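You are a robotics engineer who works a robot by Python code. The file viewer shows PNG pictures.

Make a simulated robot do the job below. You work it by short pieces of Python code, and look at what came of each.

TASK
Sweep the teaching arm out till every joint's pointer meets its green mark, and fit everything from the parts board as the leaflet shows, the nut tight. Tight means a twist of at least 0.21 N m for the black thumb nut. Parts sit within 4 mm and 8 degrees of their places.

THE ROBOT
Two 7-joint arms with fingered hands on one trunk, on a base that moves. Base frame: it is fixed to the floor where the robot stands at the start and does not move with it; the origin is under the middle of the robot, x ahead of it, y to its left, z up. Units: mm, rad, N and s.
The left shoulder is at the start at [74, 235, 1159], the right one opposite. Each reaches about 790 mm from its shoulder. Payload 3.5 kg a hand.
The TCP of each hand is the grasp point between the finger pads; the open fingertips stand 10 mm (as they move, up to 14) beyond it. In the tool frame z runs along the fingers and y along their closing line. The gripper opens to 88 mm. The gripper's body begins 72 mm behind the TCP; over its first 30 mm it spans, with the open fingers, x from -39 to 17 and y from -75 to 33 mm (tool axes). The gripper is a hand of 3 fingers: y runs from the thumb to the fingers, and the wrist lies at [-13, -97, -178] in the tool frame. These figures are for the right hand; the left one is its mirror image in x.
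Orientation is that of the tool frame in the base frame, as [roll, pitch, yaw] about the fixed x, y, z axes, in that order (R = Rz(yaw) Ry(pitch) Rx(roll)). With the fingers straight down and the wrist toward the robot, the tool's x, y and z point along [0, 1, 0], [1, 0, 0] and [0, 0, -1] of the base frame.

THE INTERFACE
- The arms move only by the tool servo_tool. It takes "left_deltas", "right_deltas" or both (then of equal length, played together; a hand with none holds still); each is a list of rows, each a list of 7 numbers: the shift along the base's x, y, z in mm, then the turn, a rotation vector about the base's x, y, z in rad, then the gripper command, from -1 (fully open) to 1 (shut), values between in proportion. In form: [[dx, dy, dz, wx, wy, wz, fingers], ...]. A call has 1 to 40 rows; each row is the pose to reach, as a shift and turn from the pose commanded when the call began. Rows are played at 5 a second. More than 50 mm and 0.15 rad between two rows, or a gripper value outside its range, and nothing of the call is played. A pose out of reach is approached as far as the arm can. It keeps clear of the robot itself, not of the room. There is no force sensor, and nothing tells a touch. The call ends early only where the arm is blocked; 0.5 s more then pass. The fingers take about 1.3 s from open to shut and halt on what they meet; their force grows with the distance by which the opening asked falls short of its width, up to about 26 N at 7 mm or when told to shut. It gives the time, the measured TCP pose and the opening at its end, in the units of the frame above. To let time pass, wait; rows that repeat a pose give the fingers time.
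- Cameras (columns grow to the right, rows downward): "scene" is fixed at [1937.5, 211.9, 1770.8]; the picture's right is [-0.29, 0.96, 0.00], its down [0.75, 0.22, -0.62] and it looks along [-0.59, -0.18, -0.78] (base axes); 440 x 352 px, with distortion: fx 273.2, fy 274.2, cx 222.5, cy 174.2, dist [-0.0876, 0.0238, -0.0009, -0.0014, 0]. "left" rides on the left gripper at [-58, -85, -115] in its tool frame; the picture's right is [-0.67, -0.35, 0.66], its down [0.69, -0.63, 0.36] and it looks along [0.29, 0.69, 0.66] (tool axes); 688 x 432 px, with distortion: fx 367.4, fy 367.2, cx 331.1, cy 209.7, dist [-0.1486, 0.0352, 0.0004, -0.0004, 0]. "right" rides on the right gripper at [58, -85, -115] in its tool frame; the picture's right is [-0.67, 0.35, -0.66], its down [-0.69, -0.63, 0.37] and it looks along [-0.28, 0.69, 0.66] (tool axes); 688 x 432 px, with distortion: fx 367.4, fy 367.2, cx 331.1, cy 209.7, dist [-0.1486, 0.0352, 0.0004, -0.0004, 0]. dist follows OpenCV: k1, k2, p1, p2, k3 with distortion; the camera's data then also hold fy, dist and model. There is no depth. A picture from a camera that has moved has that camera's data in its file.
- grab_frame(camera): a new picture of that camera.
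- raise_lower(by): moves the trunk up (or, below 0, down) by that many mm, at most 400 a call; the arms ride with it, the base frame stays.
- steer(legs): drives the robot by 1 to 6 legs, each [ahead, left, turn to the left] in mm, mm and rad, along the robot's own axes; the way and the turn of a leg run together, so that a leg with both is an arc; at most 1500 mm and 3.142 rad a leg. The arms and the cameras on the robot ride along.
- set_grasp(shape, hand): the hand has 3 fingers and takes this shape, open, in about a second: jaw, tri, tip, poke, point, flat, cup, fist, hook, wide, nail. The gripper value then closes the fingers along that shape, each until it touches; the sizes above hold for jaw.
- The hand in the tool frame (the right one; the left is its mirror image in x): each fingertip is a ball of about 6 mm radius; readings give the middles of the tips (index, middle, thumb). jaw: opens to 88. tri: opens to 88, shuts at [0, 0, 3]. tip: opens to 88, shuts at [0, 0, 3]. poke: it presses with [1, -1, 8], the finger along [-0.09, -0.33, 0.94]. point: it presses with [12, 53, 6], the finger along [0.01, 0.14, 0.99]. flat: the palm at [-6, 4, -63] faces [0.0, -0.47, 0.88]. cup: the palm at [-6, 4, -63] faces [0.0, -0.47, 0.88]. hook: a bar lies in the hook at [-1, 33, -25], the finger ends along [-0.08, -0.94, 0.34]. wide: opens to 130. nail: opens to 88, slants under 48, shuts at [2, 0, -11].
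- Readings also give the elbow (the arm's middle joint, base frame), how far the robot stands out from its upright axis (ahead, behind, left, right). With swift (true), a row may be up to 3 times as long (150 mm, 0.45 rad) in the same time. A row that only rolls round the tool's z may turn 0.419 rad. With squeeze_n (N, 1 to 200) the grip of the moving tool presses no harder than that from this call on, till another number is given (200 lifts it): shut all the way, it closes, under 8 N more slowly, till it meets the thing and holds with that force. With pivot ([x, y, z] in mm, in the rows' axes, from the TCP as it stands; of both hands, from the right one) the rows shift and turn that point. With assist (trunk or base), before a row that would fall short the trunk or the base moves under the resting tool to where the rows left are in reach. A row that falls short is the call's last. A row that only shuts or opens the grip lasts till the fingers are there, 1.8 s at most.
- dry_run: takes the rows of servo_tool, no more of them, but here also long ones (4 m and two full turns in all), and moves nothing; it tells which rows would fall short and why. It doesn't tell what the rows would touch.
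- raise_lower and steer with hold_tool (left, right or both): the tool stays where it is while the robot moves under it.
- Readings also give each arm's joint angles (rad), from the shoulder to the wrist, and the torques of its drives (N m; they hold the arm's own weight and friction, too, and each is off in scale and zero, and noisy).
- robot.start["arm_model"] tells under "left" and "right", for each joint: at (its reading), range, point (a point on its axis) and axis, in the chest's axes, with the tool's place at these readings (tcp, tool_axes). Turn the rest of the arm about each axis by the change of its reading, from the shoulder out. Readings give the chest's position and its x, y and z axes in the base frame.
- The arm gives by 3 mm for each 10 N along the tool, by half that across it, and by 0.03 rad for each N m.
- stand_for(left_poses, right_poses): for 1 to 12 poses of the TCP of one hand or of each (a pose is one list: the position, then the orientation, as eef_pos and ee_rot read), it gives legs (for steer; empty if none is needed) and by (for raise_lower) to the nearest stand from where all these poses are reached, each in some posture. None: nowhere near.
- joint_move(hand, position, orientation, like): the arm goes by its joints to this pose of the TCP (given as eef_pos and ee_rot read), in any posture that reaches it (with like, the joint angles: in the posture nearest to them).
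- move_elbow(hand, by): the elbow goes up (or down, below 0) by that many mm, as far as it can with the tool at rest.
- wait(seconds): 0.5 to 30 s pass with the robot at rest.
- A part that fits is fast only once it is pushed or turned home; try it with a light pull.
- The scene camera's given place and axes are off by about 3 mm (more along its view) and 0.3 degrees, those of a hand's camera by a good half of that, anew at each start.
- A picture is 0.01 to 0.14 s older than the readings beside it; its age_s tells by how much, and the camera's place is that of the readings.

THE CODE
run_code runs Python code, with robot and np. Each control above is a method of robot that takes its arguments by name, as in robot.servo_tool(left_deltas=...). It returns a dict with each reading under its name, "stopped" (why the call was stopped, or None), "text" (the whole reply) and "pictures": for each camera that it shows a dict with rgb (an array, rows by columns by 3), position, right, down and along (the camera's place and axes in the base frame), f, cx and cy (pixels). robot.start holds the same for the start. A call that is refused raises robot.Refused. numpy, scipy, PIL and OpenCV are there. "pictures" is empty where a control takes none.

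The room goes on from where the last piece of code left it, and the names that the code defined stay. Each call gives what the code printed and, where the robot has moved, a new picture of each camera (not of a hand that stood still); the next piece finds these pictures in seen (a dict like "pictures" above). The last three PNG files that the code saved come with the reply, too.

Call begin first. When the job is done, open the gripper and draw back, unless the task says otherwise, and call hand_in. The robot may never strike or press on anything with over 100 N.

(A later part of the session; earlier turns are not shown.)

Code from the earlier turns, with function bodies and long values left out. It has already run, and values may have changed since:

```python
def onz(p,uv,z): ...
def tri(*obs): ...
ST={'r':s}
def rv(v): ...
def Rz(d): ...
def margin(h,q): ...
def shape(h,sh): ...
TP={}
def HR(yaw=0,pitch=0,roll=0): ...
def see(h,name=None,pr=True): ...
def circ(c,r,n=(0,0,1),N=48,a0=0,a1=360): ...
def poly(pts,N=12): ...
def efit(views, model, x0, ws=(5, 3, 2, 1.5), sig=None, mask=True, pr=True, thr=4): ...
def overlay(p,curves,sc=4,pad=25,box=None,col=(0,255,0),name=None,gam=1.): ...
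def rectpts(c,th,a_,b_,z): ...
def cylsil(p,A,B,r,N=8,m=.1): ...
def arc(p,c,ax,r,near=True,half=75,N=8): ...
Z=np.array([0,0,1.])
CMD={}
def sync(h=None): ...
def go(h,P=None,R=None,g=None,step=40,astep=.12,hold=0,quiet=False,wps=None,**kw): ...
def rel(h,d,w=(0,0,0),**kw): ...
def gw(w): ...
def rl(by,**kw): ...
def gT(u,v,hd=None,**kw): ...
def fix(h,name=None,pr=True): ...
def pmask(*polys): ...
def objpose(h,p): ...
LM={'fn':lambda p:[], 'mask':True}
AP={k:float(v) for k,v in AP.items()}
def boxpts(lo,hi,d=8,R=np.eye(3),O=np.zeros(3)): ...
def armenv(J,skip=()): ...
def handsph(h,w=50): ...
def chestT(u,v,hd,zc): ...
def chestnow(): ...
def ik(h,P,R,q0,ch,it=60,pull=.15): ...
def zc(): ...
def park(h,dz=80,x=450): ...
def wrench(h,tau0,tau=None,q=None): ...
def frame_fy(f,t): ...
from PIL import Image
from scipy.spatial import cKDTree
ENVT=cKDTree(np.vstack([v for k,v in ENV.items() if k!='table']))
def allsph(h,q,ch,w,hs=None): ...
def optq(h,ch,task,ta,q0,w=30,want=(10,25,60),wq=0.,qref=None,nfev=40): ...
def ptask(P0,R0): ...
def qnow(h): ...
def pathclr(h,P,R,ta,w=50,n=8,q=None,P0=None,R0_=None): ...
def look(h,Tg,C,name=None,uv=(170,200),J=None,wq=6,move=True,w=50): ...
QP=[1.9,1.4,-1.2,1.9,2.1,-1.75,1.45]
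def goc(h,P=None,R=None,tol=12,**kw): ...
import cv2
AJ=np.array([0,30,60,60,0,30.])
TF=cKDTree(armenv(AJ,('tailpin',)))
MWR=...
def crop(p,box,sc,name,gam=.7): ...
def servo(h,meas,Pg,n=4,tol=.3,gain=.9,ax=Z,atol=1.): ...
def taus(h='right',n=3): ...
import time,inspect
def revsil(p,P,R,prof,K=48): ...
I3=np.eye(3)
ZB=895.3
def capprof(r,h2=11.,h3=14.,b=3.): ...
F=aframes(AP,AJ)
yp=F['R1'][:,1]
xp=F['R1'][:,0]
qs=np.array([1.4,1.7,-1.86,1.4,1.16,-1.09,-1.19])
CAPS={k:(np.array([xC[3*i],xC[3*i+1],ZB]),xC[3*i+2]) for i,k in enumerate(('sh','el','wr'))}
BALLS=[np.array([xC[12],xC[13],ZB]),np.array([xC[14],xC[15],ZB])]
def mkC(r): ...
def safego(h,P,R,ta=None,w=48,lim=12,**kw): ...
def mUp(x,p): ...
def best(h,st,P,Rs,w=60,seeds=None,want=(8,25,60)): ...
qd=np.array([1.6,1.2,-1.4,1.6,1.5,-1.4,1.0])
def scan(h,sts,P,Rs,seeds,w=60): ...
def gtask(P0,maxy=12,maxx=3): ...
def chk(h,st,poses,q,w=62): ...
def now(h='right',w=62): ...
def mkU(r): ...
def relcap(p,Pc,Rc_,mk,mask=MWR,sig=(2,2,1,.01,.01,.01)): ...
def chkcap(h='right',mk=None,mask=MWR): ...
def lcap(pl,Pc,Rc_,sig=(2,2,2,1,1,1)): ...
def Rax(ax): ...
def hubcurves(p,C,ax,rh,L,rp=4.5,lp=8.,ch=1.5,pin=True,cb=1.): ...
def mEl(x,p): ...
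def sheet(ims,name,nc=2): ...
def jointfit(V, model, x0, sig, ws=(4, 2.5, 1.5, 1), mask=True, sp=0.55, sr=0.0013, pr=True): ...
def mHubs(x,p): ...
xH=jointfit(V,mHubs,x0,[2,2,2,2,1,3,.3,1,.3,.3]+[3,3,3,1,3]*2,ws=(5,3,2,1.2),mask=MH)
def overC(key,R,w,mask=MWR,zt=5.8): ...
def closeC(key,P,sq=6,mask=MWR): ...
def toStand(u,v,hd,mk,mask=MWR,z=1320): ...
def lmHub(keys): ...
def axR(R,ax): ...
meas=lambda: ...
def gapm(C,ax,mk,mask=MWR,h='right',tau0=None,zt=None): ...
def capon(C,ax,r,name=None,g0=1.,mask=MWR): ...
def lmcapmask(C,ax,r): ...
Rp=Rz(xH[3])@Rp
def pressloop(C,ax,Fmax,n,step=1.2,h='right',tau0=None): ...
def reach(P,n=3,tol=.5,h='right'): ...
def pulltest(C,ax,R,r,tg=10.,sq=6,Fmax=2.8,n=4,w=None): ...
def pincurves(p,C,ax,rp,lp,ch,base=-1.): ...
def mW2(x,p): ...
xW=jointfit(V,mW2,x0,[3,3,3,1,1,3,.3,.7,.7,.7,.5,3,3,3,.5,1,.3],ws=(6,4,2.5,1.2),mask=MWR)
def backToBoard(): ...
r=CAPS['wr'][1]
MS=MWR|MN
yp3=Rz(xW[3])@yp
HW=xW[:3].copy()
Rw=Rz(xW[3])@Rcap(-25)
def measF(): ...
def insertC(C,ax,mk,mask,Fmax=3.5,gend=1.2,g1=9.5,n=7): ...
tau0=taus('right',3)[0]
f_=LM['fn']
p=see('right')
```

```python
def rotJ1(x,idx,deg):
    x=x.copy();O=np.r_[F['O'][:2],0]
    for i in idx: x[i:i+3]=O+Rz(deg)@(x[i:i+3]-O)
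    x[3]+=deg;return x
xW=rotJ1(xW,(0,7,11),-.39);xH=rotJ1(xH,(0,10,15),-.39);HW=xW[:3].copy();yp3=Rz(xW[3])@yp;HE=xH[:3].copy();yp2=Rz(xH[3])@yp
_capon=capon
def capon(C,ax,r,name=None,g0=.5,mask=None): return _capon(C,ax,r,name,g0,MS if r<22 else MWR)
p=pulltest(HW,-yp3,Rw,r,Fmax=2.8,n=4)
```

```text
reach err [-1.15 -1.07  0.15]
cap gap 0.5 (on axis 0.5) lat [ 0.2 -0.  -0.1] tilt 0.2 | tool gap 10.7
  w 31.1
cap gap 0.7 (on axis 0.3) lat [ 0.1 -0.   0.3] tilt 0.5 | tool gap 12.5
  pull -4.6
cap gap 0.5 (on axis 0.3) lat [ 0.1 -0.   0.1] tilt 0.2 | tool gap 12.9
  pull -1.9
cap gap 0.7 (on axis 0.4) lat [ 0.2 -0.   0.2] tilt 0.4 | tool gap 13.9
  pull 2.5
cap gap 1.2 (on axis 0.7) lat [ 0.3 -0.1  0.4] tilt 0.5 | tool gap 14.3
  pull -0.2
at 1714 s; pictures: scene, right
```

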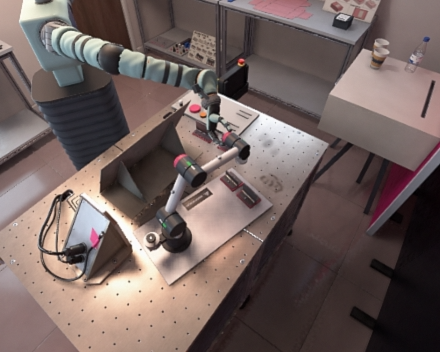

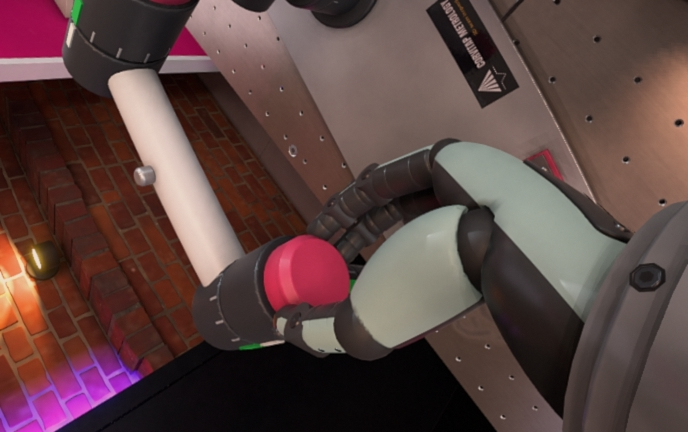

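```python
go('right',g=gw(54),hold=1,quiet=True);rel('right',-yp3*17,step=6,quiet=True);LM['mask']=lmcapmask(HW,-yp3,r);p,g_=capon(HW,-yp3,r)
rel('right',-yp3*50,step=20,quiet=True)
r=CAPS['el'][1];LM['fn']=lambda p:[]
safego('right',HE-yp2*70,Rp,w=54,quiet=True);LM['fn']=lmHub(('el','sh'));LM['mask']=lmcapmask(HE,-yp2,r);fix('right')
goc('right',HE-yp2*30,Rp,g=gw(62),step=15,quiet=True);LM['mask']=lmcapmask(HE,-yp2,r);p,g_=capon(HE,-yp2,r)
go('right',g=gw(12),hold=2,quiet=True);reach(HE-yp2*25.5);tau0=taus('right',3)[0];p=pressloop(HE,-yp2,7.5,7,tau0=tau0)
rel('right',-yp2*11,step=4,quiet=True);go('right',g=gw(62),hold=2,quiet=True);LM['mask']=lmcapmask(HE,-yp2,r);p,g_=capon(HE,-yp2,r)
```

```text
cap gap 1.8 (on axis 1.1) lat [ 0.1 -0.   0.6] tilt 0.6 | tool gap 32.9
path [  0.    48.57  67.31  60.8  116.11   0.46]
loc n 12 134 tcp [ 638.42  471.91 1182.45] d [-2.11 -1.78 -1.16] [0.   0.04 0.07]
cap gap 0.6 (on axis 0.7) lat [ 0.2 -0.1 -0.2] tilt 0.2 | tool gap 29.0
  reach err [-0.34  0.32 -0.76]
tool gap 24.8 lat [-0.8  0.2  0.3] F 3.3 [-0.3  3.4 -0.4] cmd 25.0 [[6.6, 11.9, 2.5], [-6.5, 11.7, 3.3], [-0.4, -11.7, 1.6]]
tool gap 24.7 lat [-1.1  0.3  0.9] F 1.5 [0.3 1.4 1.5] cmd 23.8 [[6.8, 11.1, 2.2], [-6.6, 12.2, 3.0], [-0.8, -11.8, 2.0]]
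tool gap 24.7 lat [-1.2  0.3  2.1] F 4.5 [ 1.5  4.2 -0.6] cmd 22.6 [[6.9, 12.1, 4.3], [-6.6, 12.2, 3.0], [-0.1, -12.4, 3.6]]
tool gap 24.2 lat [-1.5  0.4  2.3] F 7.9 [ 0.7  7.9 -2.2] cmd 21.4 [[7.4, 10.5, 3.1], [-6.6, 12.2, 3.0], [-0.6, -12.8, 2.2]]
cap gap 0.4 (on axis 0.7) lat [ 0.1 -0.  -0.4] tilt 0.4 | tool gap 31.3
at 1736 s; pictures: scene, right
```

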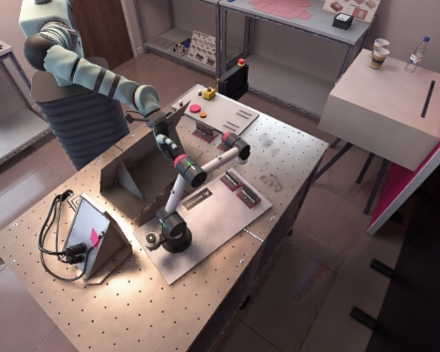

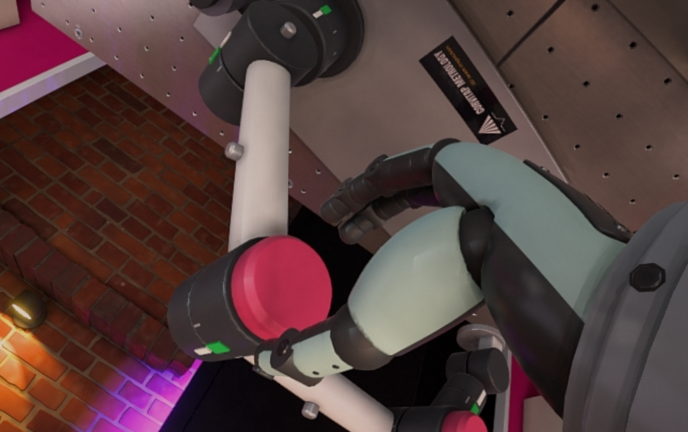

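```python
LM['fn']=lambda p:[];LM['mask']=True
rel('right',-yp2*45+Z*20,step=20,quiet=True)
TF0=TF
def capenv():
    return np.vstack([circ(C-yp*z,rr,yp,40)[0] for C,r_ in((HE,24.3),(HW,18.9)) for z in(3,9,15) for rr in(r_,r_*.6,r_*.25)])
TF=cKDTree(np.vstack([armenv(AJ),capenv()]))
safego('right',[520,500,1270.],frame_fy(yp*.7-Z*.7,-Z),w=62,quiet=True)
p=look('right',HW,HW+[10,-8,185.],'s0',uv=(200,230),w=62)
```

```text
path [  0.    68.04 128.42  55.54 114.16   0.45]
look [ 476.  536. 1211.] t9.7 (161, 184) (50, 95) path [  0.   151.08 186.11  50.49  94.54   0.11]
r t 1741.2 [ 480.5   537.19 1210.2 ] err [ 4.61  1.45 -0.68] [-0.1  0.1  0. ] w 63.7 q [ 1.32  1.35 -1.28  0.39  2.15 -1.83 -2.92]
loc n 7 0 tcp [ 480.68  536.3  1211.13] d [-0.96 -1.27 -0.44] [-0.07  0.09 -0.15]
at 1741 s; pictures: scene, right
```

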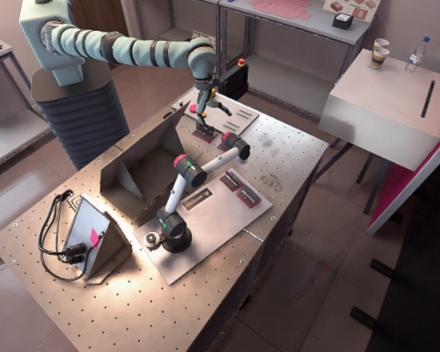

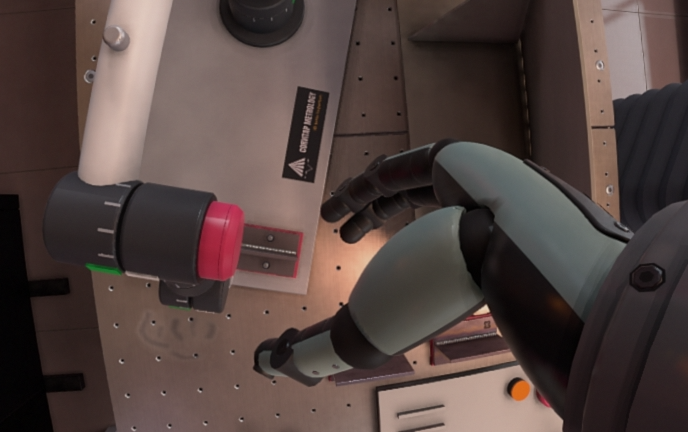

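```python
crop(p,(140,170,260,300),8,'a.png',gam=.6)
r=CAPS['wr'][1]
def mrel(x,p):
    C=HW+x[:3];return hubcurves(p,C,-yp3,xW[4],xW[5],pin=False,cb=xW[6])[1:]+[arc(p,C+yp3*xW[6],yp3,xW[4],False,75,3)][:0]+[revsil(p,C+yp3*xW[5],Rax(yp3),[(xW[4]-1.3,0),(xW[4],-1.3),(xW[4],-xW[5]+1.3),(xW[4]-1.3,-xW[5])],48)]+[revsil(p,C-yp3*x[3],Rax(-yp3),capprof(r,11,14.95,3),48)]
x=efit([p],mrel,[0,0,0,0],sig=[2,2,1,2],mask=MWR,ws=(5,3,2,1));overlay(p,mrel(x,p),5,name='b.png',gam=.6,pad=10);print(x[:3]@yp)
```

```text
fit [ 0.17 -0.83  0.12  0.44] n 101 med 0.33 in 0.76
-0.7662395164233083
at 1741 s; pictures: a.png, b.png
```

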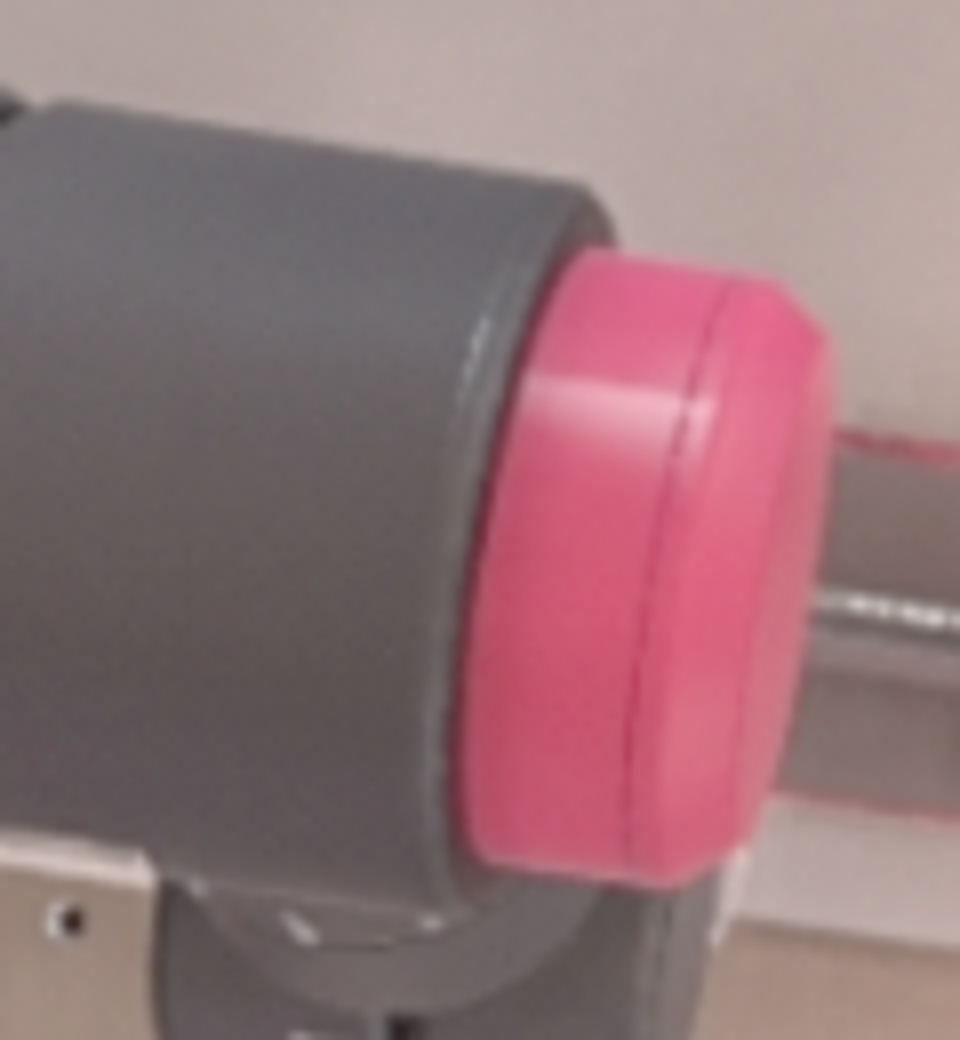

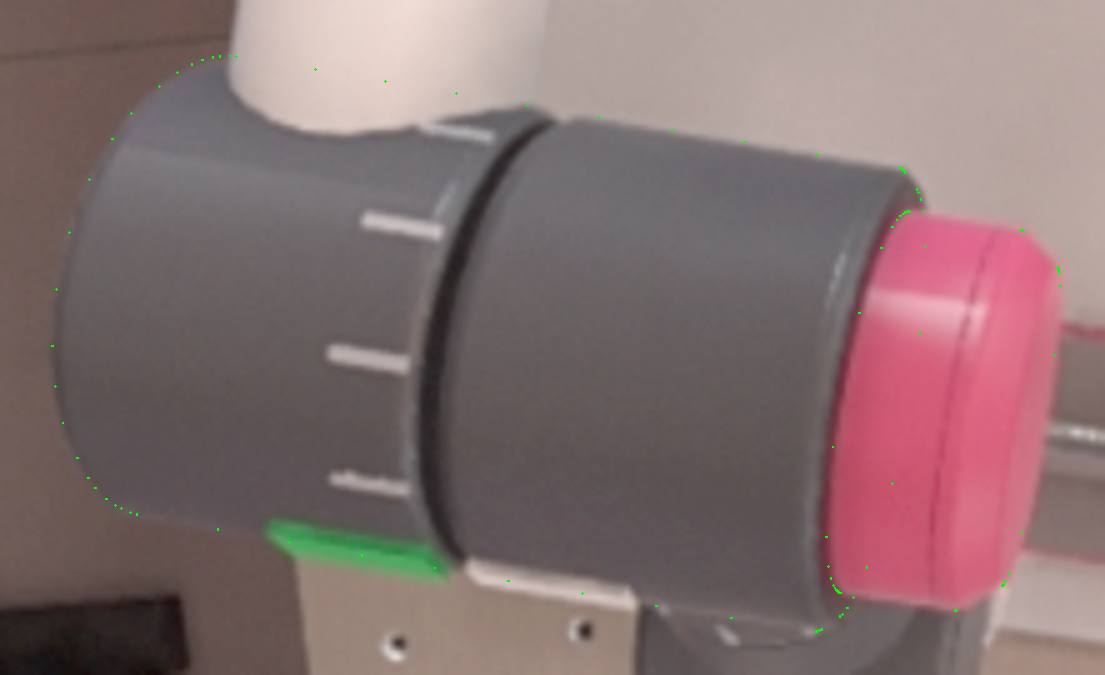

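```python
safego('right',[480,430,1290.],frame_fy(yp*.8-Z*.6,-Z),w=62,quiet=True);print(qnow('right'))
HS=xH[10:13].copy()
def Rtilt(n,d,th):
    d=d-n*(d@n);d/=np.linalg.norm(d);s,c=np.sin(np.radians(th)),np.cos(np.radians(th));z=-c*n-s*d;x=s*n-c*d;return np.stack([x,np.cross(z,x),z],1)
def Rsh(th,roll): return Rtilt(-yp,rv(yp*np.radians(roll))@Z,th)
for ro in(-40,0,40): print(ro,Rsh(48,ro)@[-13,-97,-178],Rsh(48,ro)[:,1])
t0=time.time();res=[]
for st in[(u,v,hd,z) for u,v,hd in((650,-260,180),(730,-260,180),(810,-260,180),(700,-325,150),(600,-325,150)) for z in(1300,1370)]:
  ch=chestT(*st)
  for th in(45,55):
    for ro in(-55,-35,-15,15,35,55):
      R=Rsh(th,ro);P=HS-yp*22-R[:,2]*3
      if (R@[-13,-97,-178])[2]<120: continue
      for q0 in(qs,qd):
        q1,e=ik('right',P,R,q0,ch,it=30)
        if e*300>5: continue
        o=optq('right',ch,ptask(P,R),TF,q1,w=58,want=(5,35,60),nfev=10)
        if o['t']<2: res.append((min(o['env']),st,th,ro,o));break
res.sort(key=lambda a:-a[0])
for a in res[:25]: print(a[:4],a[4]['env'],a[4]['arm'],a[4]['q'])
print(time.time()-t0)
```

```text
path [  0.   123.57 195.69  56.66 103.7    0.37]
[ 1.55  1.78 -1.43  1.36  2.23 -1.97 -1.32]
-40 [ -41.72 -102.49  170.35] [-0.74  0.18 -0.64]
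0 [  68.39 -129.27  140.98] [-0.97  0.24  0.  ]
40 [ 134.39 -145.32   45.65] [-0.74  0.18  0.64]
(32, (650, -260, 180, 1300), 55, -55) (32, 48) (10, 42) [ 0.26  2.09 -1.87  1.55  1.96 -0.3  -0.58]
(32, (650, -260, 180, 1370), 55, -55) (32, 51) (10, 42) [ 0.07  1.88 -1.7   1.44  1.7  -0.27 -0.27]
(32, (730, -260, 180, 1300), 55, -55) (32, 48) (10, 42) [ 0.24  2.07 -1.59  1.55  1.87 -0.58 -0.33]
(32, (730, -260, 180, 1370), 55, -55) (32, 50) (10, 42) [ 0.17  1.86 -1.56  1.42  1.72 -0.56 -0.17]
(32, (810, -260, 180, 1300), 55, -55) (32, 47) (10, 41) [ 0.25  1.98 -1.36  1.46  1.88 -0.87 -0.19]
(32, (810, -260, 180, 1370), 55, -55) (32, 49) (10, 42) [ 0.28  1.78 -1.41  1.32  1.77 -0.84 -0.12]
(32, (600, -325, 150, 1300), 55, -55) (32, 32) (9, 41) [ 1.03  1.6  -1.78  1.03  1.85 -1.   -0.64]
(32, (600, -325, 150, 1370), 55, -55) (32, 33) (10, 41) [ 0.78  1.4  -1.6   0.8   1.81 -0.93 -0.69]
(29, (700, -325, 150, 1370), 55, -55) (32, 29) (9, 41) [ 0.96  1.17 -1.71  0.6   1.89 -1.06 -0.64]
(26, (700, -325, 150, 1300), 55, -55) (32, 26) (10, 41) [ 1.    1.4  -1.5   0.91  1.75 -1.26 -0.49]
(22, (650, -260, 180, 1300), 55, -35) (22, 45) (10, 43) [ 0.69  2.2  -2.34  1.58  1.08  0.15  0.09]
(22, (730, -260, 180, 1300), 55, -35) (22, 45) (10, 43) [ 0.06  2.15 -1.64  1.65  1.23  0.03  0.19]
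(22, (730, -260, 180, 1370), 55, -35) (22, 45) (10, 43) [ 0.4   1.95 -1.96  1.54  0.04 -0.1   1.42]
(22, (810, -260, 180, 1300), 55, -35) (22, 45) (10, 43) [ 0.26  2.12 -1.54  1.63  1.65 -0.31 -0.09]
(22, (810, -260, 180, 1370), 55, -35) (22, 45) (10, 43) [ 0.    1.91 -1.31  1.51  1.32 -0.31  0.25]
(22, (700, -325, 150, 1300), 55, -35) (22, 38) (9, 43) [ 1.06  1.61 -1.69  1.14  1.82 -0.79 -0.53]
(22, (700, -325, 150, 1370), 55, -35) (22, 38) (10, 43) [ 0.73  1.42 -1.35  0.94  1.7  -0.77 -0.56]
(22, (600, -325, 150, 1300), 55, -35) (22, 37) (10, 43) [ 0.57  1.76 -1.29  1.17  1.94 -0.68 -0.8 ]
(22, (600, -325, 150, 1370), 55, -35) (22, 38) (10, 43) [ 0.4   1.55 -1.11  0.99  1.82 -0.65 -0.8 ]
(17, (650, -260, 180, 1300), 45, -55) (17, 22) (11, 55) [ 0.28  2.11 -1.9   1.67  0.92 -0.26  0.32]
(17, (650, -260, 180, 1370), 45, -55) (17, 22) (11, 55) [ 0.06  1.89 -1.73  1.55  0.73 -0.31  0.62]
(17, (730, -260, 180, 1300), 45, -55) (17, 22) (11, 55) [ 0.13  2.1  -1.54  1.68  1.36 -0.49  0.05]
(17, (730, -260, 180, 1300), 55, -15) (17, 29) (9, 42) [ 1.03  2.32 -2.44  1.65  1.56  0.24 -0.44]
(17, (730, -260, 180, 1370), 45, -55) (17, 22) (11, 55) [ 0.2   1.88 -1.61  1.54  1.21 -0.54  0.22]
(17, (810, -260, 180, 1300), 55, -15) (17, 29) (10, 42) [ 1.05  2.26 -2.27  1.69 -0.04 -0.12  1.38]
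14.790448904037476
at 1743 s; pictures: scene, right
```

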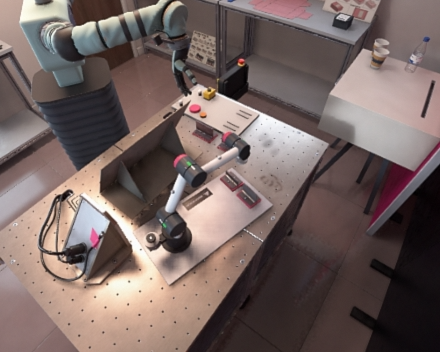

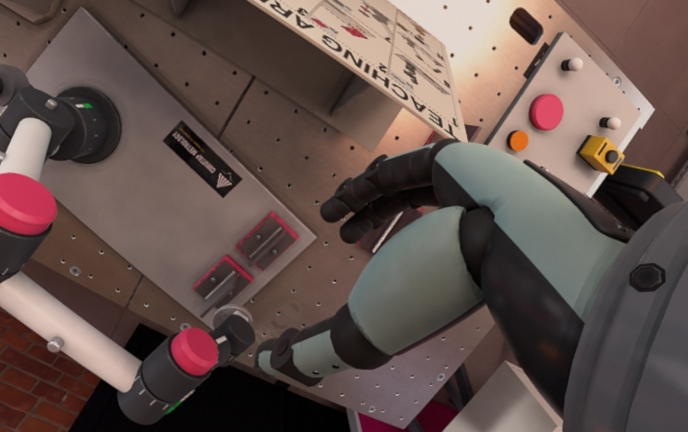

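```python
shape('right','tip');go('right',g=gw(58),quiet=True);print(ST['r']['right_fingertips'])
safego('right',[480,330,1310.],frame_fy(yp*.6-Z*.8,-Z),w=62,quiet=True)
gT(610,-330,150);gT(615,-315,155)
TH=52;RS=Rsh(TH,-52)
WS=[HS-yp*75+Z*230+xp*0,HS-yp*55+Z*120,HS-yp*35+Z*40,HS-yp*25,HS-yp*9]
q=qnow('right');P0,R0_=CMD['right']
for P in WS:
    pc,q=pathclr('right',P,RS,TF,58,q=q,P0=P0,R0_=R0_);print(P.round(),pc,q);P0,R0_=P,RS
```

```text
[[1.8, 48.8, 1.5], [-7.9, -3.1, -35.9], [0.4, -49.8, 1.0]] 82.8 None
[[-0.1, 34.8, 4.8], [-7.6, -2.3, -40.4], [0.7, -35.3, 2.3]]
path [  0.   119.89 260.12 171.96 233.51   0.15]
base [1121.1, -835.0, 2.256] None t 1749.2
  T [ 606.63 -331.55] 149.8
base [1134.8, -822.3, 2.357] None t 1751.1
  T [ 615.01 -314.86] 155.5
[ 736.  445. 1249.] [  0.   104.27 219.42  70.18 106.13   0.27] [ 1.45  2.15 -1.61  1.56  1.87 -1.64 -0.43]
[ 741.  465. 1139.] [  0.    72.02 116.58  50.17  57.61   0.42] [ 1.33  2.03 -1.87  1.49  1.72 -1.2  -0.46]
[ 745.  484. 1059.] [ 0.   16.96 54.96 21.09 53.87  0.55] [ 1.19  1.83 -2.02  1.32  1.71 -0.87 -0.5 ]
[ 748.  494. 1019.] [ 0.   16.87 30.68 11.56 51.12  0.51] [ 1.09  1.71 -2.06  1.2   1.76 -0.73 -0.55]
[ 752.  510. 1019.] [ 0.   24.86 31.81 -2.06 36.77  0.51] [ 1.05  1.67 -2.04  1.09  1.87 -0.72 -0.67]
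at 1751 s; pictures: scene, right, left
```

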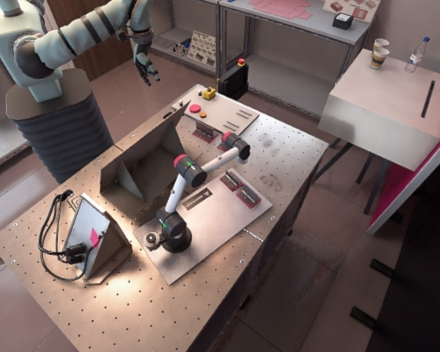

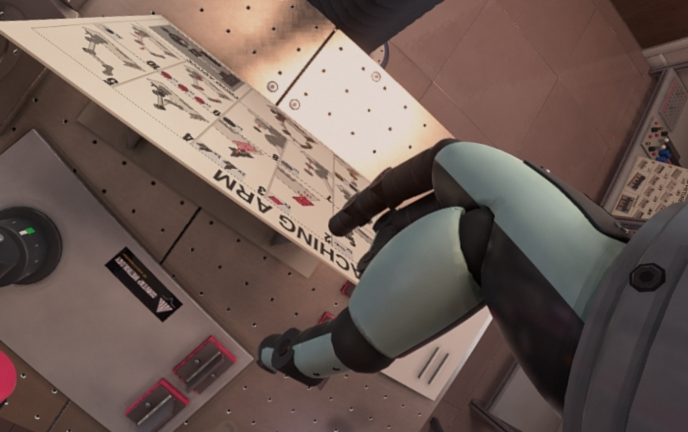

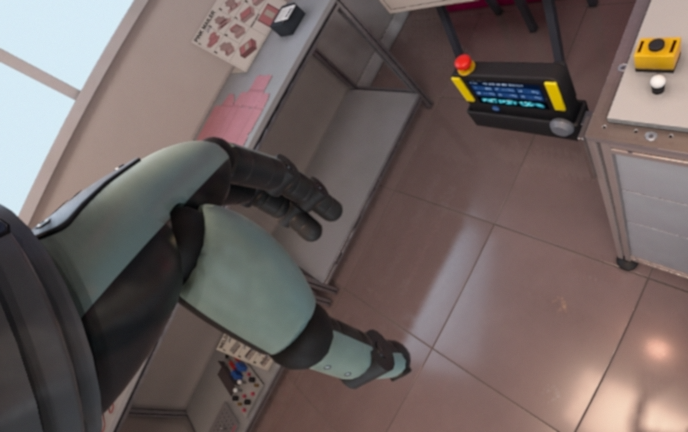

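```python
WS=[HS-yp*75+Z*230,HS-yp*52+Z*120,HS-yp*30+Z*45,HS-yp*24]
for i,P in enumerate(WS):
    safego('right',P,RS,w=58,quiet=True,lim=10,step=25);now(w=58);p=fix('right','sh%d'%i)
Image.fromarray(TP['sh1']['rgb']).save('a.png');Image.fromarray(TP['sh2']['rgb']).save('b.png')
```

```text
path [  0.   104.27 219.42  70.18 106.13   0.27]
  clear: hand-env 127 arm-env 221 fing-arm 67 rest-arm 104 [ 1.45  2.14 -1.61  1.55  1.87 -1.64 -0.43] zc 1320.5
loc n 4 0 tcp [ 736.6   448.94 1249.4 ] d [-0.67  0.6  -0.18] [0.07 0.07 0.01]
path [  0.    72.62 117.47  47.43  54.68   0.43]
  clear: hand-env 71 arm-env 116 fing-arm 46 rest-arm 54 [ 1.28  2.01 -1.83  1.49  1.72 -1.18 -0.46] zc 1320.6
loc n 11 0 tcp [ 739.94  467.51 1136.69] d [-1.42 -0.82  0.74] [0.17 0.05 0.05]
path [ 0.   23.28 61.92 16.02 49.1   0.57]
  clear: hand-env 23 arm-env 61 fing-arm 15 rest-arm 49 [ 1.12  1.83 -1.93  1.31  1.71 -0.89 -0.52] zc 1318.6
loc n 15 0 tcp [ 748.19  489.26 1063.51] d [-1.07 -1.35  0.73] [ 0.16  0.06 -0.03]
path [ 0.   21.46 31.22 10.59 50.09  0.59]
  clear: hand-env 26 arm-env 31 fing-arm 12 rest-arm 51 [ 1.06  1.7  -2.02  1.2   1.76 -0.74 -0.55] zc 1319.9
loc n 10 0 tcp [ 747.13  494.93 1017.26] d [-1.77 -0.94  0.69] [0.05 0.05 0.05]
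at 1758 s; pictures: scene, right, a.png, b.png
```

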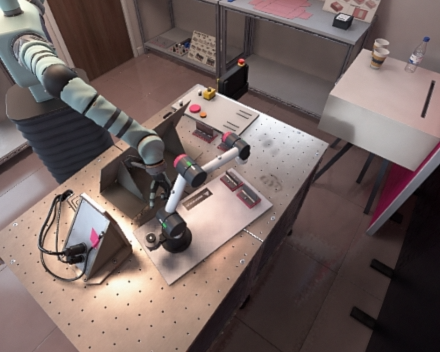

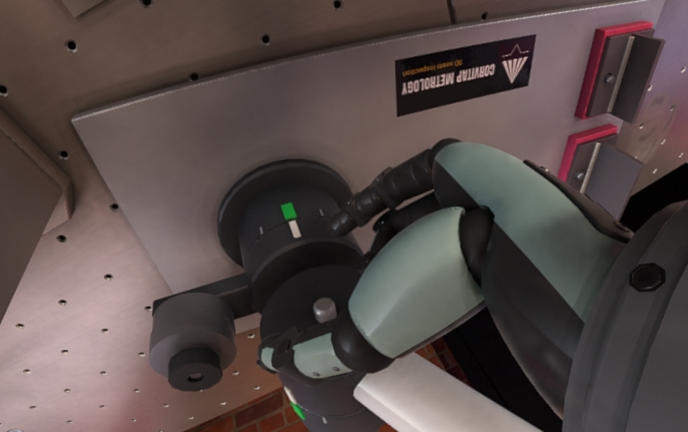

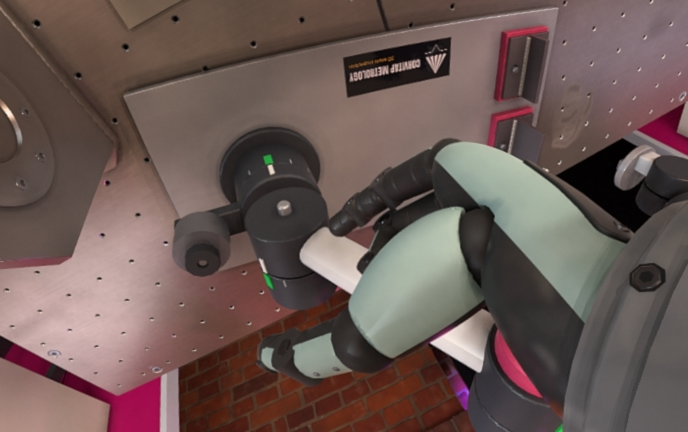

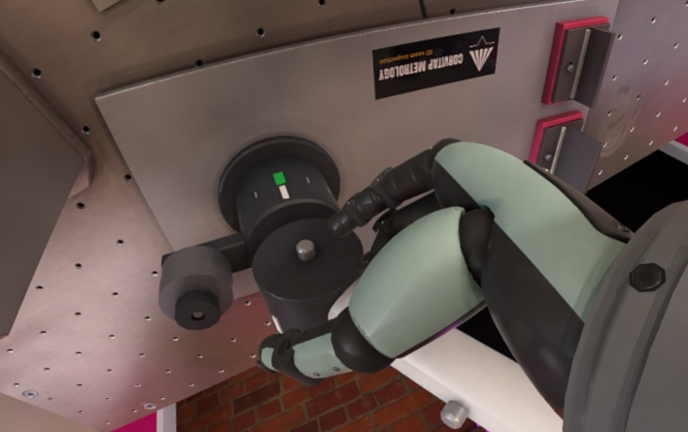

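```python
for P in WS[-2::-1]: safego('right',P,RS,w=58,quiet=True,lim=9,step=30)
V=[TP[k] for k in('sh1','sh2','sh3')];p=V[1]
cs=np.array([onz(p,uv,892) for uv in((372,50),(499,27),(497,70),(375,99))]);print(cs,[np.linalg.norm(cs[i]-cs[i-1]) for i in range(4)]);pc_=onz(p,(96,98),892);print(pc_)
MT=MWR.copy();cv2.fillPoly(MT,[np.array([(320,215),(440,130),(470,220),(350,290),(325,240)],np.int32)],1);cv2.fillPoly(MT,[np.array([(252,345),(330,310),(380,360),(310,392),(255,372)],np.int32)],1)
im=p['rgb'].copy();im[MT>0]=im[MT>0]//2+[0,60,0];Image.fromarray(im.astype(np.uint8)).save('a.png')
```

```text
path [ 0.   21.83 35.06 11.41 49.15  0.54]
path [ 0.   25.4  67.47 19.73 48.92  0.54]
path [  0.    85.57 129.78  51.92  57.28   0.41]
[[645.83 479.76 892.  ]
 [529.43 507.89 892.  ]
 [535.48 546.81 892.  ]
 [655.57 519.68 892.  ]] [np.float64(41.0981047341802), np.float64(119.75033662930355), np.float64(39.38985131334349), np.float64(123.11512894752101)]
[840.61 417.89 892.  ]
at 1761 s; pictures: scene, right, a.png
```

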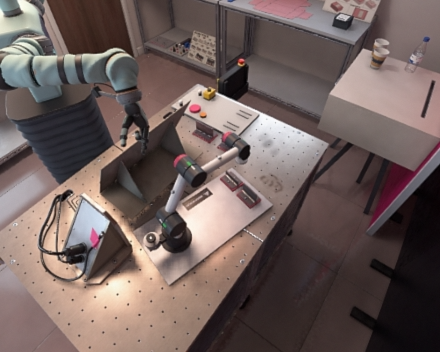

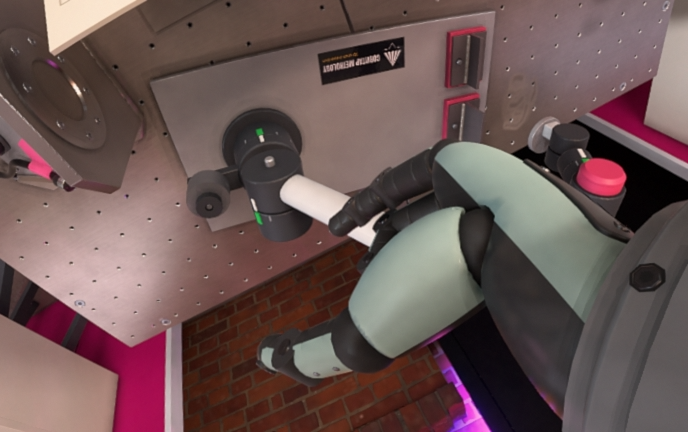

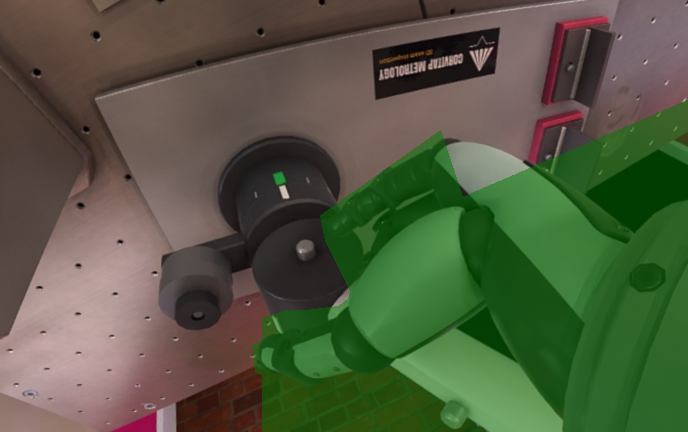

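```python
HAND=[(325,222),(345,195),(385,165),(435,143),(450,135),(490,142),(560,175),(632,225),(660,203),(688,190),(688,432),(560,432),(558,400),(520,370),(480,315),(440,338),(385,372),(350,378),(312,391),(280,378),(255,368),(254,345),(290,325),(325,315),(345,300),(355,270),(362,245),(335,240)]
MT=pmask(HAND)
def mSh(x,p):
    ax=-Rz(x[3])@yp;C=x[:3];R=Rax(ax)
    o=[circ(C,x[4]-.6,ax,48),revsil(p,C,R,[(4.6,0),(4.6,7.92-1.38),(4.6-1.38,7.92)],32)]+cylsil(p,C-ax*3,C-ax*35,x[4],8)
    o+=poly(rectpts(x[5:7],x[7],x[8],x[9],892.3),12)
    Cw=np.r_[x[10:12],x[12]];o+=[revsil(p,Cw,I3,[(24.95,0),(24.95,-28)],48)]
    o+=[arc(p,np.r_[x[13:15],892.],Z,x[15],True,80,24)]
    return o
x0=np.r_[HS,0,31.6,cs.mean(0)[:2],-13.67,121,40,839,541,988,AP['u'],AP['v'],54.5]
xS=jointfit(V,mSh,x0,[2,2,2,.3,.5,2,2,1,2,2,2,2,3,2,2,1],ws=(6,4,2.5,1.2),mask=MT)
sheet([overlay(p,mSh(xS,p),3,box=(130,20,530,400),gam=.55) for p in V[1:]],'a.png',1)
```

```text
jfit [ 754.27  518.53 1018.53    0.25   31.45  592.59  513.75  -13.62  120.1    41.67  840.34  541.18  988.07  763.87  560.13   55.09] n 519 med 0.14 in 0.90
[[ 0.05 -0.51 -0.19]
 [-0.25  0.07 -0.12]
 [ 0.22 -0.    0.27]]
at 1761 s; pictures: none, as the robot has not moved
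```

```python
overlay(V[2],mSh(xS,V[2]),2.5,box=(130,20,530,420),gam=.55,name='a.png')
HS=xS[:3].copy()
UP0=F['S']+F['R2'][:,2]*AP['L1']/2+yp*AP['yu'];ua=F['R2'][:,0];print(UP0+ua*15,ua)
VU=[TP[k] for k in('h0','h1','h2','h3','sh2','ua0')]
def mUP(x,p): return pincurves(p,x[:3],ua,x[3],x[4],x[5],base=0)
xUP=efit(VU,mUP,[*(UP0+ua*15+[-1,-1,0]),4.6,8.3,1.4],sig=[3,3,3,.3,.7,.3],ws=(6,4,2.5,1.5),mask=False)
sheet([overlay(p,mUP(xUP,p),9,pad=9,gam=.7) for p in VU],'b.png',3)
```

```text
[ 726.16  546.75 1108.08] [ 0.84 -0.2   0.5 ]
fit [ 727.13  550.23 1107.7     4.9     6.31    2.04] n 115 med 0.61 in 0.50
at 1761 s; pictures: a.png, b.png
```

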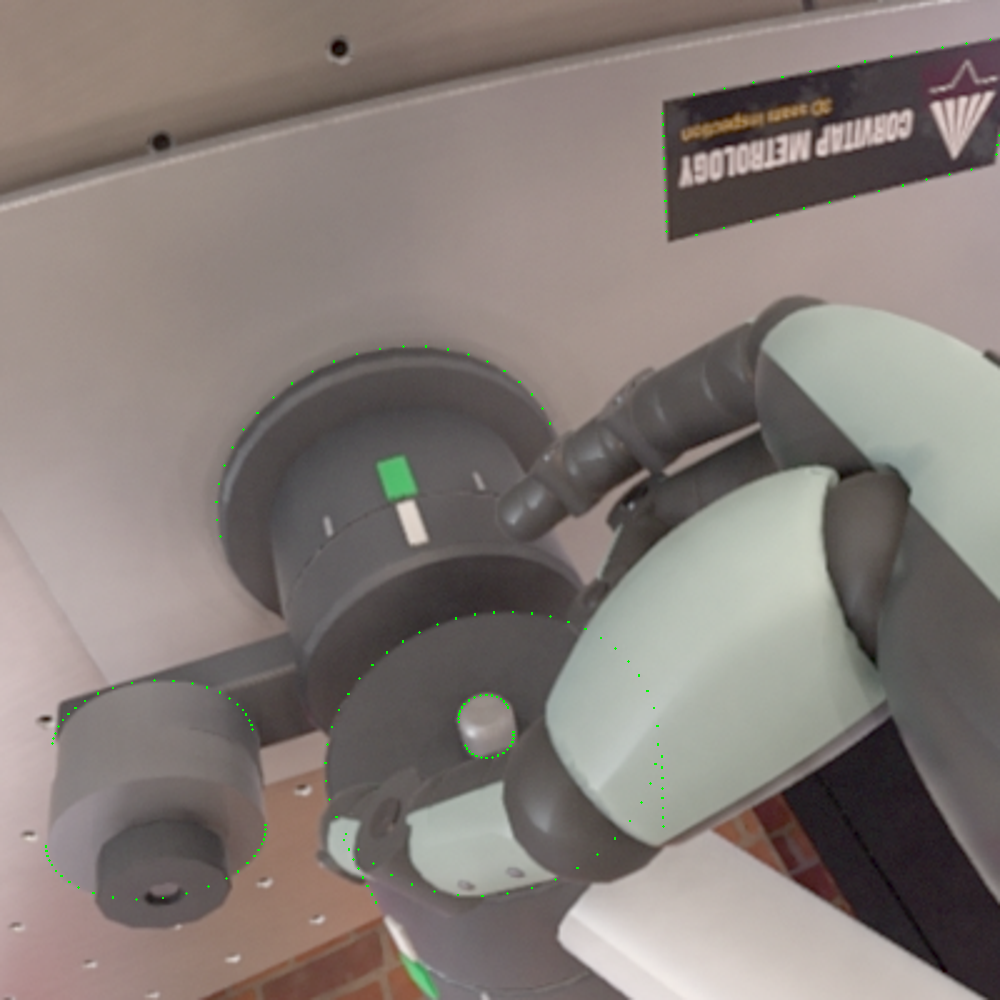

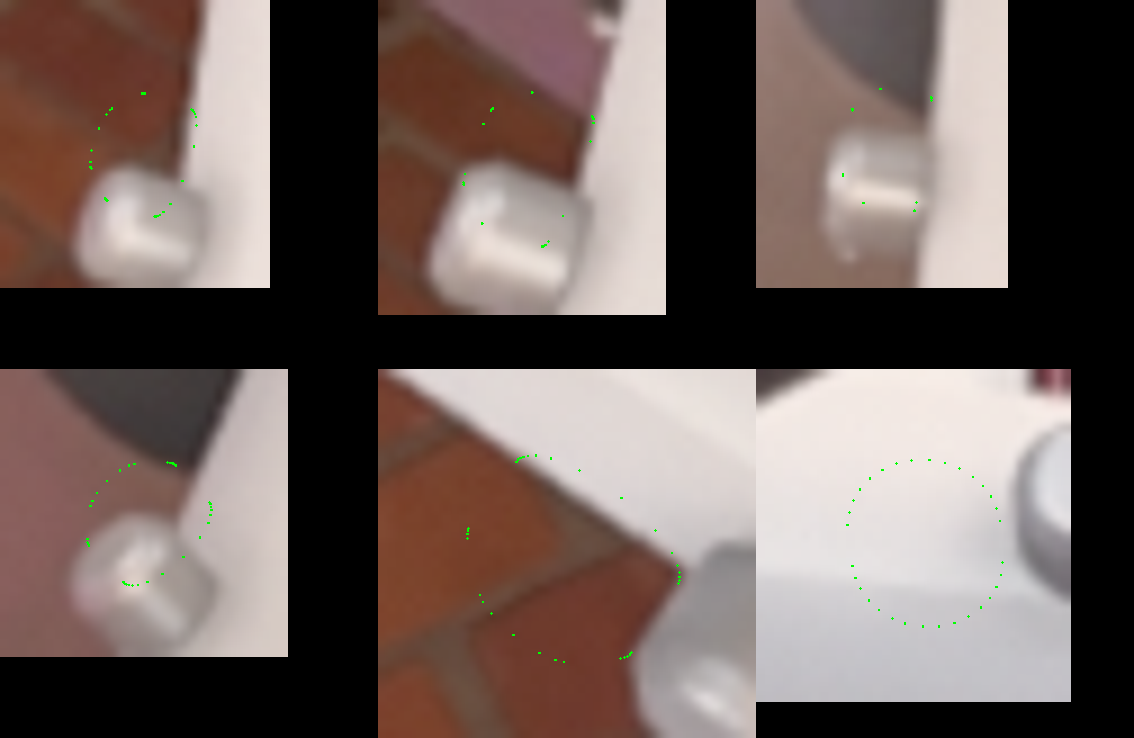

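```python
c,_=tri((TP['h1'],(155,131)),(TP['sh2'],(454,412)),(TP['ua0'],(473,346)));print(c,_)
xUP=efit(VU,mUP,[*(c-ua*4),4.6,8.3,1.4],sig=[3,3,3,.3,.7,.3],ws=(4,2.5,1.5),mask=False)
sheet([overlay(p,mUP(xUP,p),9,pad=9,gam=.7) for p in VU],'b.png',3)
print((xUP[:3]-F['S'])@F['R2'])
LM['fn']=lambda p:[]
safego('right',[560,330,1320.],HR(120),w=62,quiet=True);park('right');gT(615,-420,150);gT(130,-420,90);gT(130,-335,90);rl(1230-zc());sync()
```

```text
[ 723.52  547.34 1117.91] [0.72 0.51 0.44]
fit [ 720.34  547.39 1116.48    4.93    8.16    1.45] n 187 med 0.33 in 0.66
[ 14.17 -22.24 105.19]
path [  0.   124.06 235.46  75.88 122.28   0.32]
r t 1766.6 [ 308.03   89.01 1397.9 ] err [ 3.3  -0.88 -2.2 ] [ 0.1 -0.1 -0.1] w 59.1 q [ 1.79  1.38 -1.07  1.87  2.17 -1.89  1.52]
base [1100.8, -921.3, 2.25] None t 1768.9
  T [ 617.84 -419.49] 149.4
base [635.3, -739.1, 1.219] None t 1774.3
  T [ 118.01 -411.85] 90.3
base [670.5, -669.0, 1.209] None t 1776.3
  T [ 126.43 -333.87] 89.8
chest [ 126.47 -342.82 1228.6 ] 3.7 [-304.0, 151.0] [506.0, 250.0, 535.0, 532.0] None [-115.46  110.35 1311.8 ] [ 367.06  113.32 1307.8 ]
at 1778 s; pictures: scene, right, left, b.png
```

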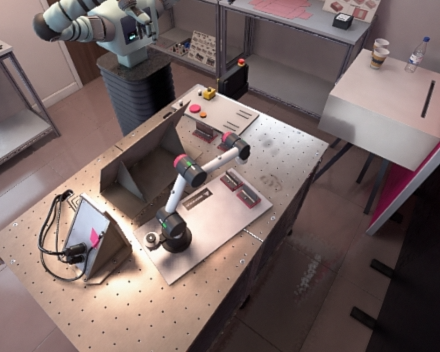

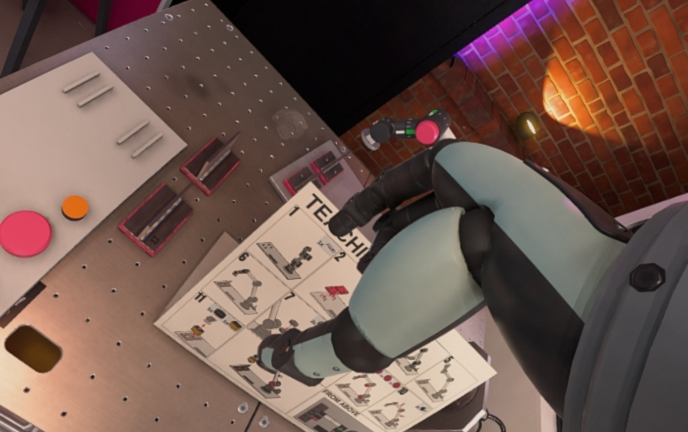

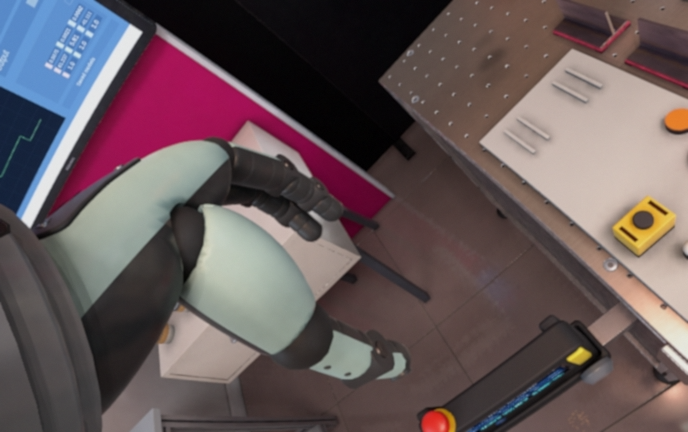

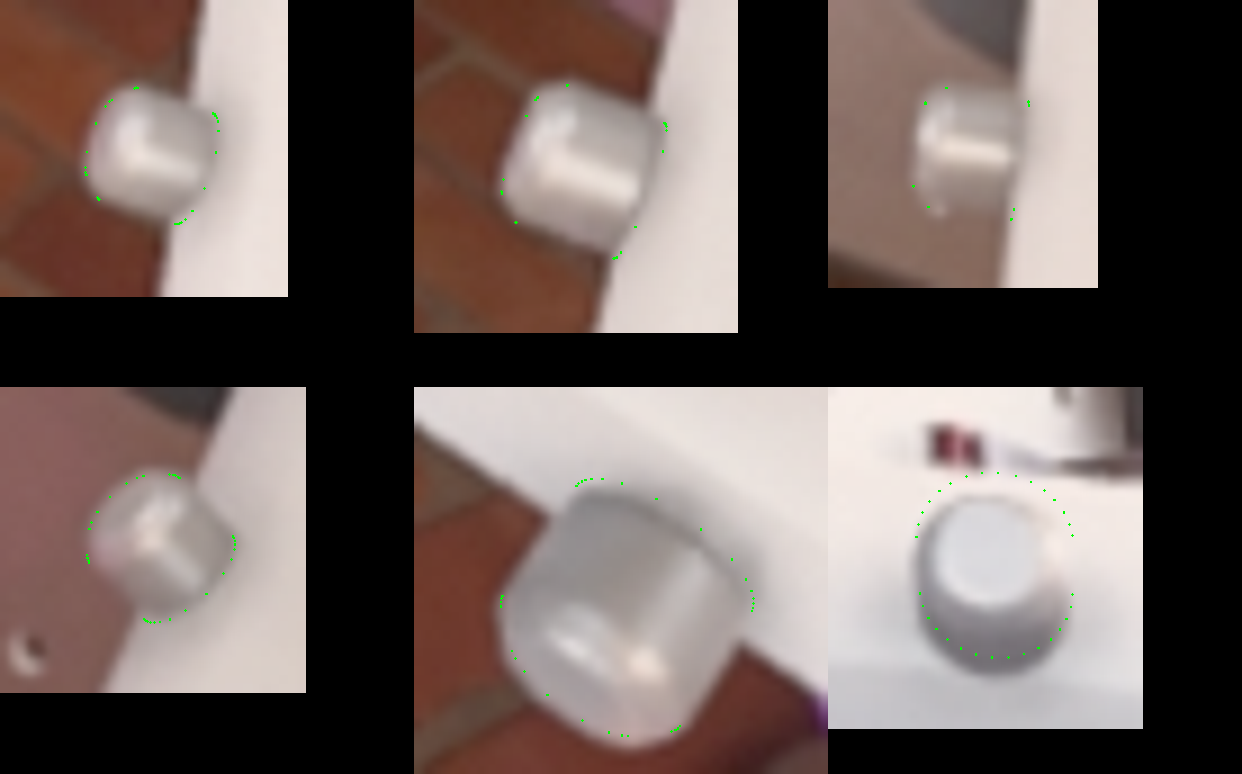

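```python
def partpts(skip=()):
    o=[]
    for i,b in enumerate(BALLS):
        if i in skip: continue
        o+=[circ(b+Z*z,rr,N=16)[0] for z,rr in((2,9),(8,9),(14,9),(19,9.5),(23.5,10.4),(29,9),(33,4))]
    if 'lc' not in skip: o+=[circ([205.9,225.1,ZB+z],rr,N=24)[0] for z,rr in((3,16),(12.4,16),(12.4,8))]
    if 'sens' not in skip: o.append(boxpts((40,134,ZB),(93,174,944),5,I3,np.zeros(3)))
    return np.vstack(o)
PP=cKDTree(partpts());D,r=CAPS['sh'];hs=handsph('right',68);ch=chestnow()
for a in range(-180,60,15):
    d=np.array([np.cos(np.radians(a)),np.sin(np.radians(a)),0]);R=Rtilt(Z,d,TH);P=D+Z*6.2-R[:,2]*3.8
    X=P+hs[:,:3]@R.T;c=PP.query(X)[0]-hs[:,3];q,e=ik('right',P,R,QP,ch);_,_,XX,rr=allsph('right',q,ch,68);d1=ENVT.query(XX)[0]-rr
    print(a,'parts %.0f (%d)'%(c.min(),c.argmin()),'env %.0f'%d1.min(),'e%.0f m%.2f'%(e*300,margin('right',q)),q)
print((X[:,2]-hs[:,3]-ZB).round())
```

```text
-180 parts -8 (19) env 33 e368 m0.02 [ 1.45 -0.25 -0.92  0.05  2.84 -2.84  0.31]
-165 parts -11 (19) env -40 e667 m0.02 [ 1.13 -0.38 -2.24  0.05  2.84 -2.84  2.98]
-150 parts -12 (20) env -44 e619 m0.02 [ 1.1  -0.38 -2.44  0.05  2.84 -2.84  2.98]
-135 parts -10 (20) env 7 e420 m0.02 [ 2.16 -0.38 -2.55  1.07  2.84 -1.52  2.98]
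-120 parts 7 (20) env 52 e340 m0.02 [ 2.51 -0.38 -2.55  1.38  2.84 -0.99  2.98]
-105 parts 4 (18) env 95 e293 m0.02 [ 2.78 -0.38 -2.55  1.6   2.84 -0.57  2.98]
-90 parts -5 (18) env -4 e0 m0.02 [ 0.3  -0.28 -0.53  1.52 -0.54 -1.9   2.98]
-75 parts -2 (18) env -4 e0 m0.02 [ 0.37  0.05 -0.75  1.72 -0.15 -1.94  2.98]
-60 parts -3 (19) env -5 e0 m0.02 [ 0.47  0.34 -0.92  1.86  0.09 -1.82  2.98]
-45 parts 4 (17) env -3 e0 m0.17 [ 0.53  0.55 -0.98  1.94  0.14 -1.51  2.83]
-30 parts 6 (0) env -1 e0 m0.54 [ 0.48  0.64 -0.88  1.94  0.18 -1.12  2.46]
-15 parts 2 (1) env -3 e0 m0.63 [ 0.53  0.75 -0.89  1.88  0.35 -0.76  2.13]
0 parts -2 (8) env -1 e0 m0.75 [ 0.69  0.86 -1.03  1.76  0.71 -0.42  1.67]
15 parts -8 (8) env -2 e0 m0.93 [ 0.8   0.87 -1.1   1.59  1.82 -0.37  0.51]
30 parts -3 (8) env -3 e0 m0.70 [ 0.75  0.7  -0.84  1.35  2.17 -0.89  0.17]
45 parts 1 (9) env -2 e0 m0.53 [ 0.83  0.55 -0.73  1.07  2.34 -1.33  0.05]
[  4.   9.  15.  20.  28.  35.  -7.  -2.   4.   9.  17.  24.  -0.   4.  11.  17.  23.  31.  24.  29.  37.  46.  58. 103. 102.]
at 1778 s; pictures: none, as the robot has not moved
```

```python
D2=np.array([110,255,ZB])
for a in(-45,-35,-25):
    d=np.array([np.cos(np.radians(a)),np.sin(np.radians(a)),0]);R=Rtilt(Z,d,TH);P=D2+Z*6.2-R[:,2]*3.8
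    X=P+hs[:,:3]@R.T;c=PP.query(X)[0]-hs[:,3];q,e=ik('right',P,R,QP,ch);print(a,'parts %.0f (%d)'%(c.min(),c.argmin()),'e%.0f m%.2f'%(e*300,margin('right',q)),q)
for y in(120,135,150,160):
    R=HR(y);X=D+Z*9.5+handsph('right',70)[:,:3]@R.T;print(y,(PP.query(X)[0]-hs[:,3]).min())
shape('right','tri');safego('right',[200,150,1080.],HR(135),lim=25,quiet=True,g=gw(70))
MB=MWR|MT
Pc=overC('sh',HR(135),70,mask=MB)
```

```text
-45 parts 18 (15) e0 m0.26 [ 0.77  0.25 -0.94  1.42  0.12 -1.34  2.75]
-35 parts 17 (18) e0 m0.53 [ 0.73  0.29 -0.87  1.45  0.14 -1.11  2.47]
-25 parts 16 (18) e0 m0.76 [ 0.73  0.36 -0.85  1.45  0.25 -0.9   2.22]
120 13.017151442891656
135 24.34888209744527
150 35.59465315604971
160 42.723492502683705
[[6.0, 46.9, 2.9], [-8.4, 44.8, 3.6], [-0.4, -48.8, 1.7]] 78.7 None
path [  0.   159.96 236.4  444.2  457.91   0.46]
loc n 1 42 tcp [192.5  162.01 995.88] d [0.55 1.43 0.28] [ 0.05 -0.1  -0.07]
loc n 1 58 tcp [189.22 159.69 923.7 ] d [-0.56  0.84 -0.49] [-0.01 -0.12 -0.02]
fit [191.19 160.18] n 65 med 0.14 in 0.92
fit [ 0.16 -0.2   0.22 -0.   -0.   -0.  ] n 56 med 0.11 in 0.95
cap [191.35 159.98 895.52] in tool [ 1.57  0.02 16.49]  tips r [40.76 41.76 42.35] z [12.19 12.64 13.89]
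 to go [-1.08 -1.05 -7.2 ]
fit [ 0.16 -0.08  0.1  -0.   -0.    0.  ] n 43 med 0.13 in 0.88
cap [191.35 160.1  895.4 ] in tool [-0.14 -1.65  9.8 ]  tips r [42.63 43.04 40.67] z [5.61 6.04 7.09]
 to go [ 1.26 -1.03 -0.51]
fit [-0.04 -0.35  0.3  -0.   -0.   -0.  ] n 44 med 0.13 in 0.91
cap [191.15 159.83 895.6 ] in tool [-0.06 -0.06  9.84]  tips r [38.3  40.47 37.87] z [5.68 6.75 6.07]
 to go [ 0.08  0.06 -0.54]
at 1786 s; pictures: scene, right
```

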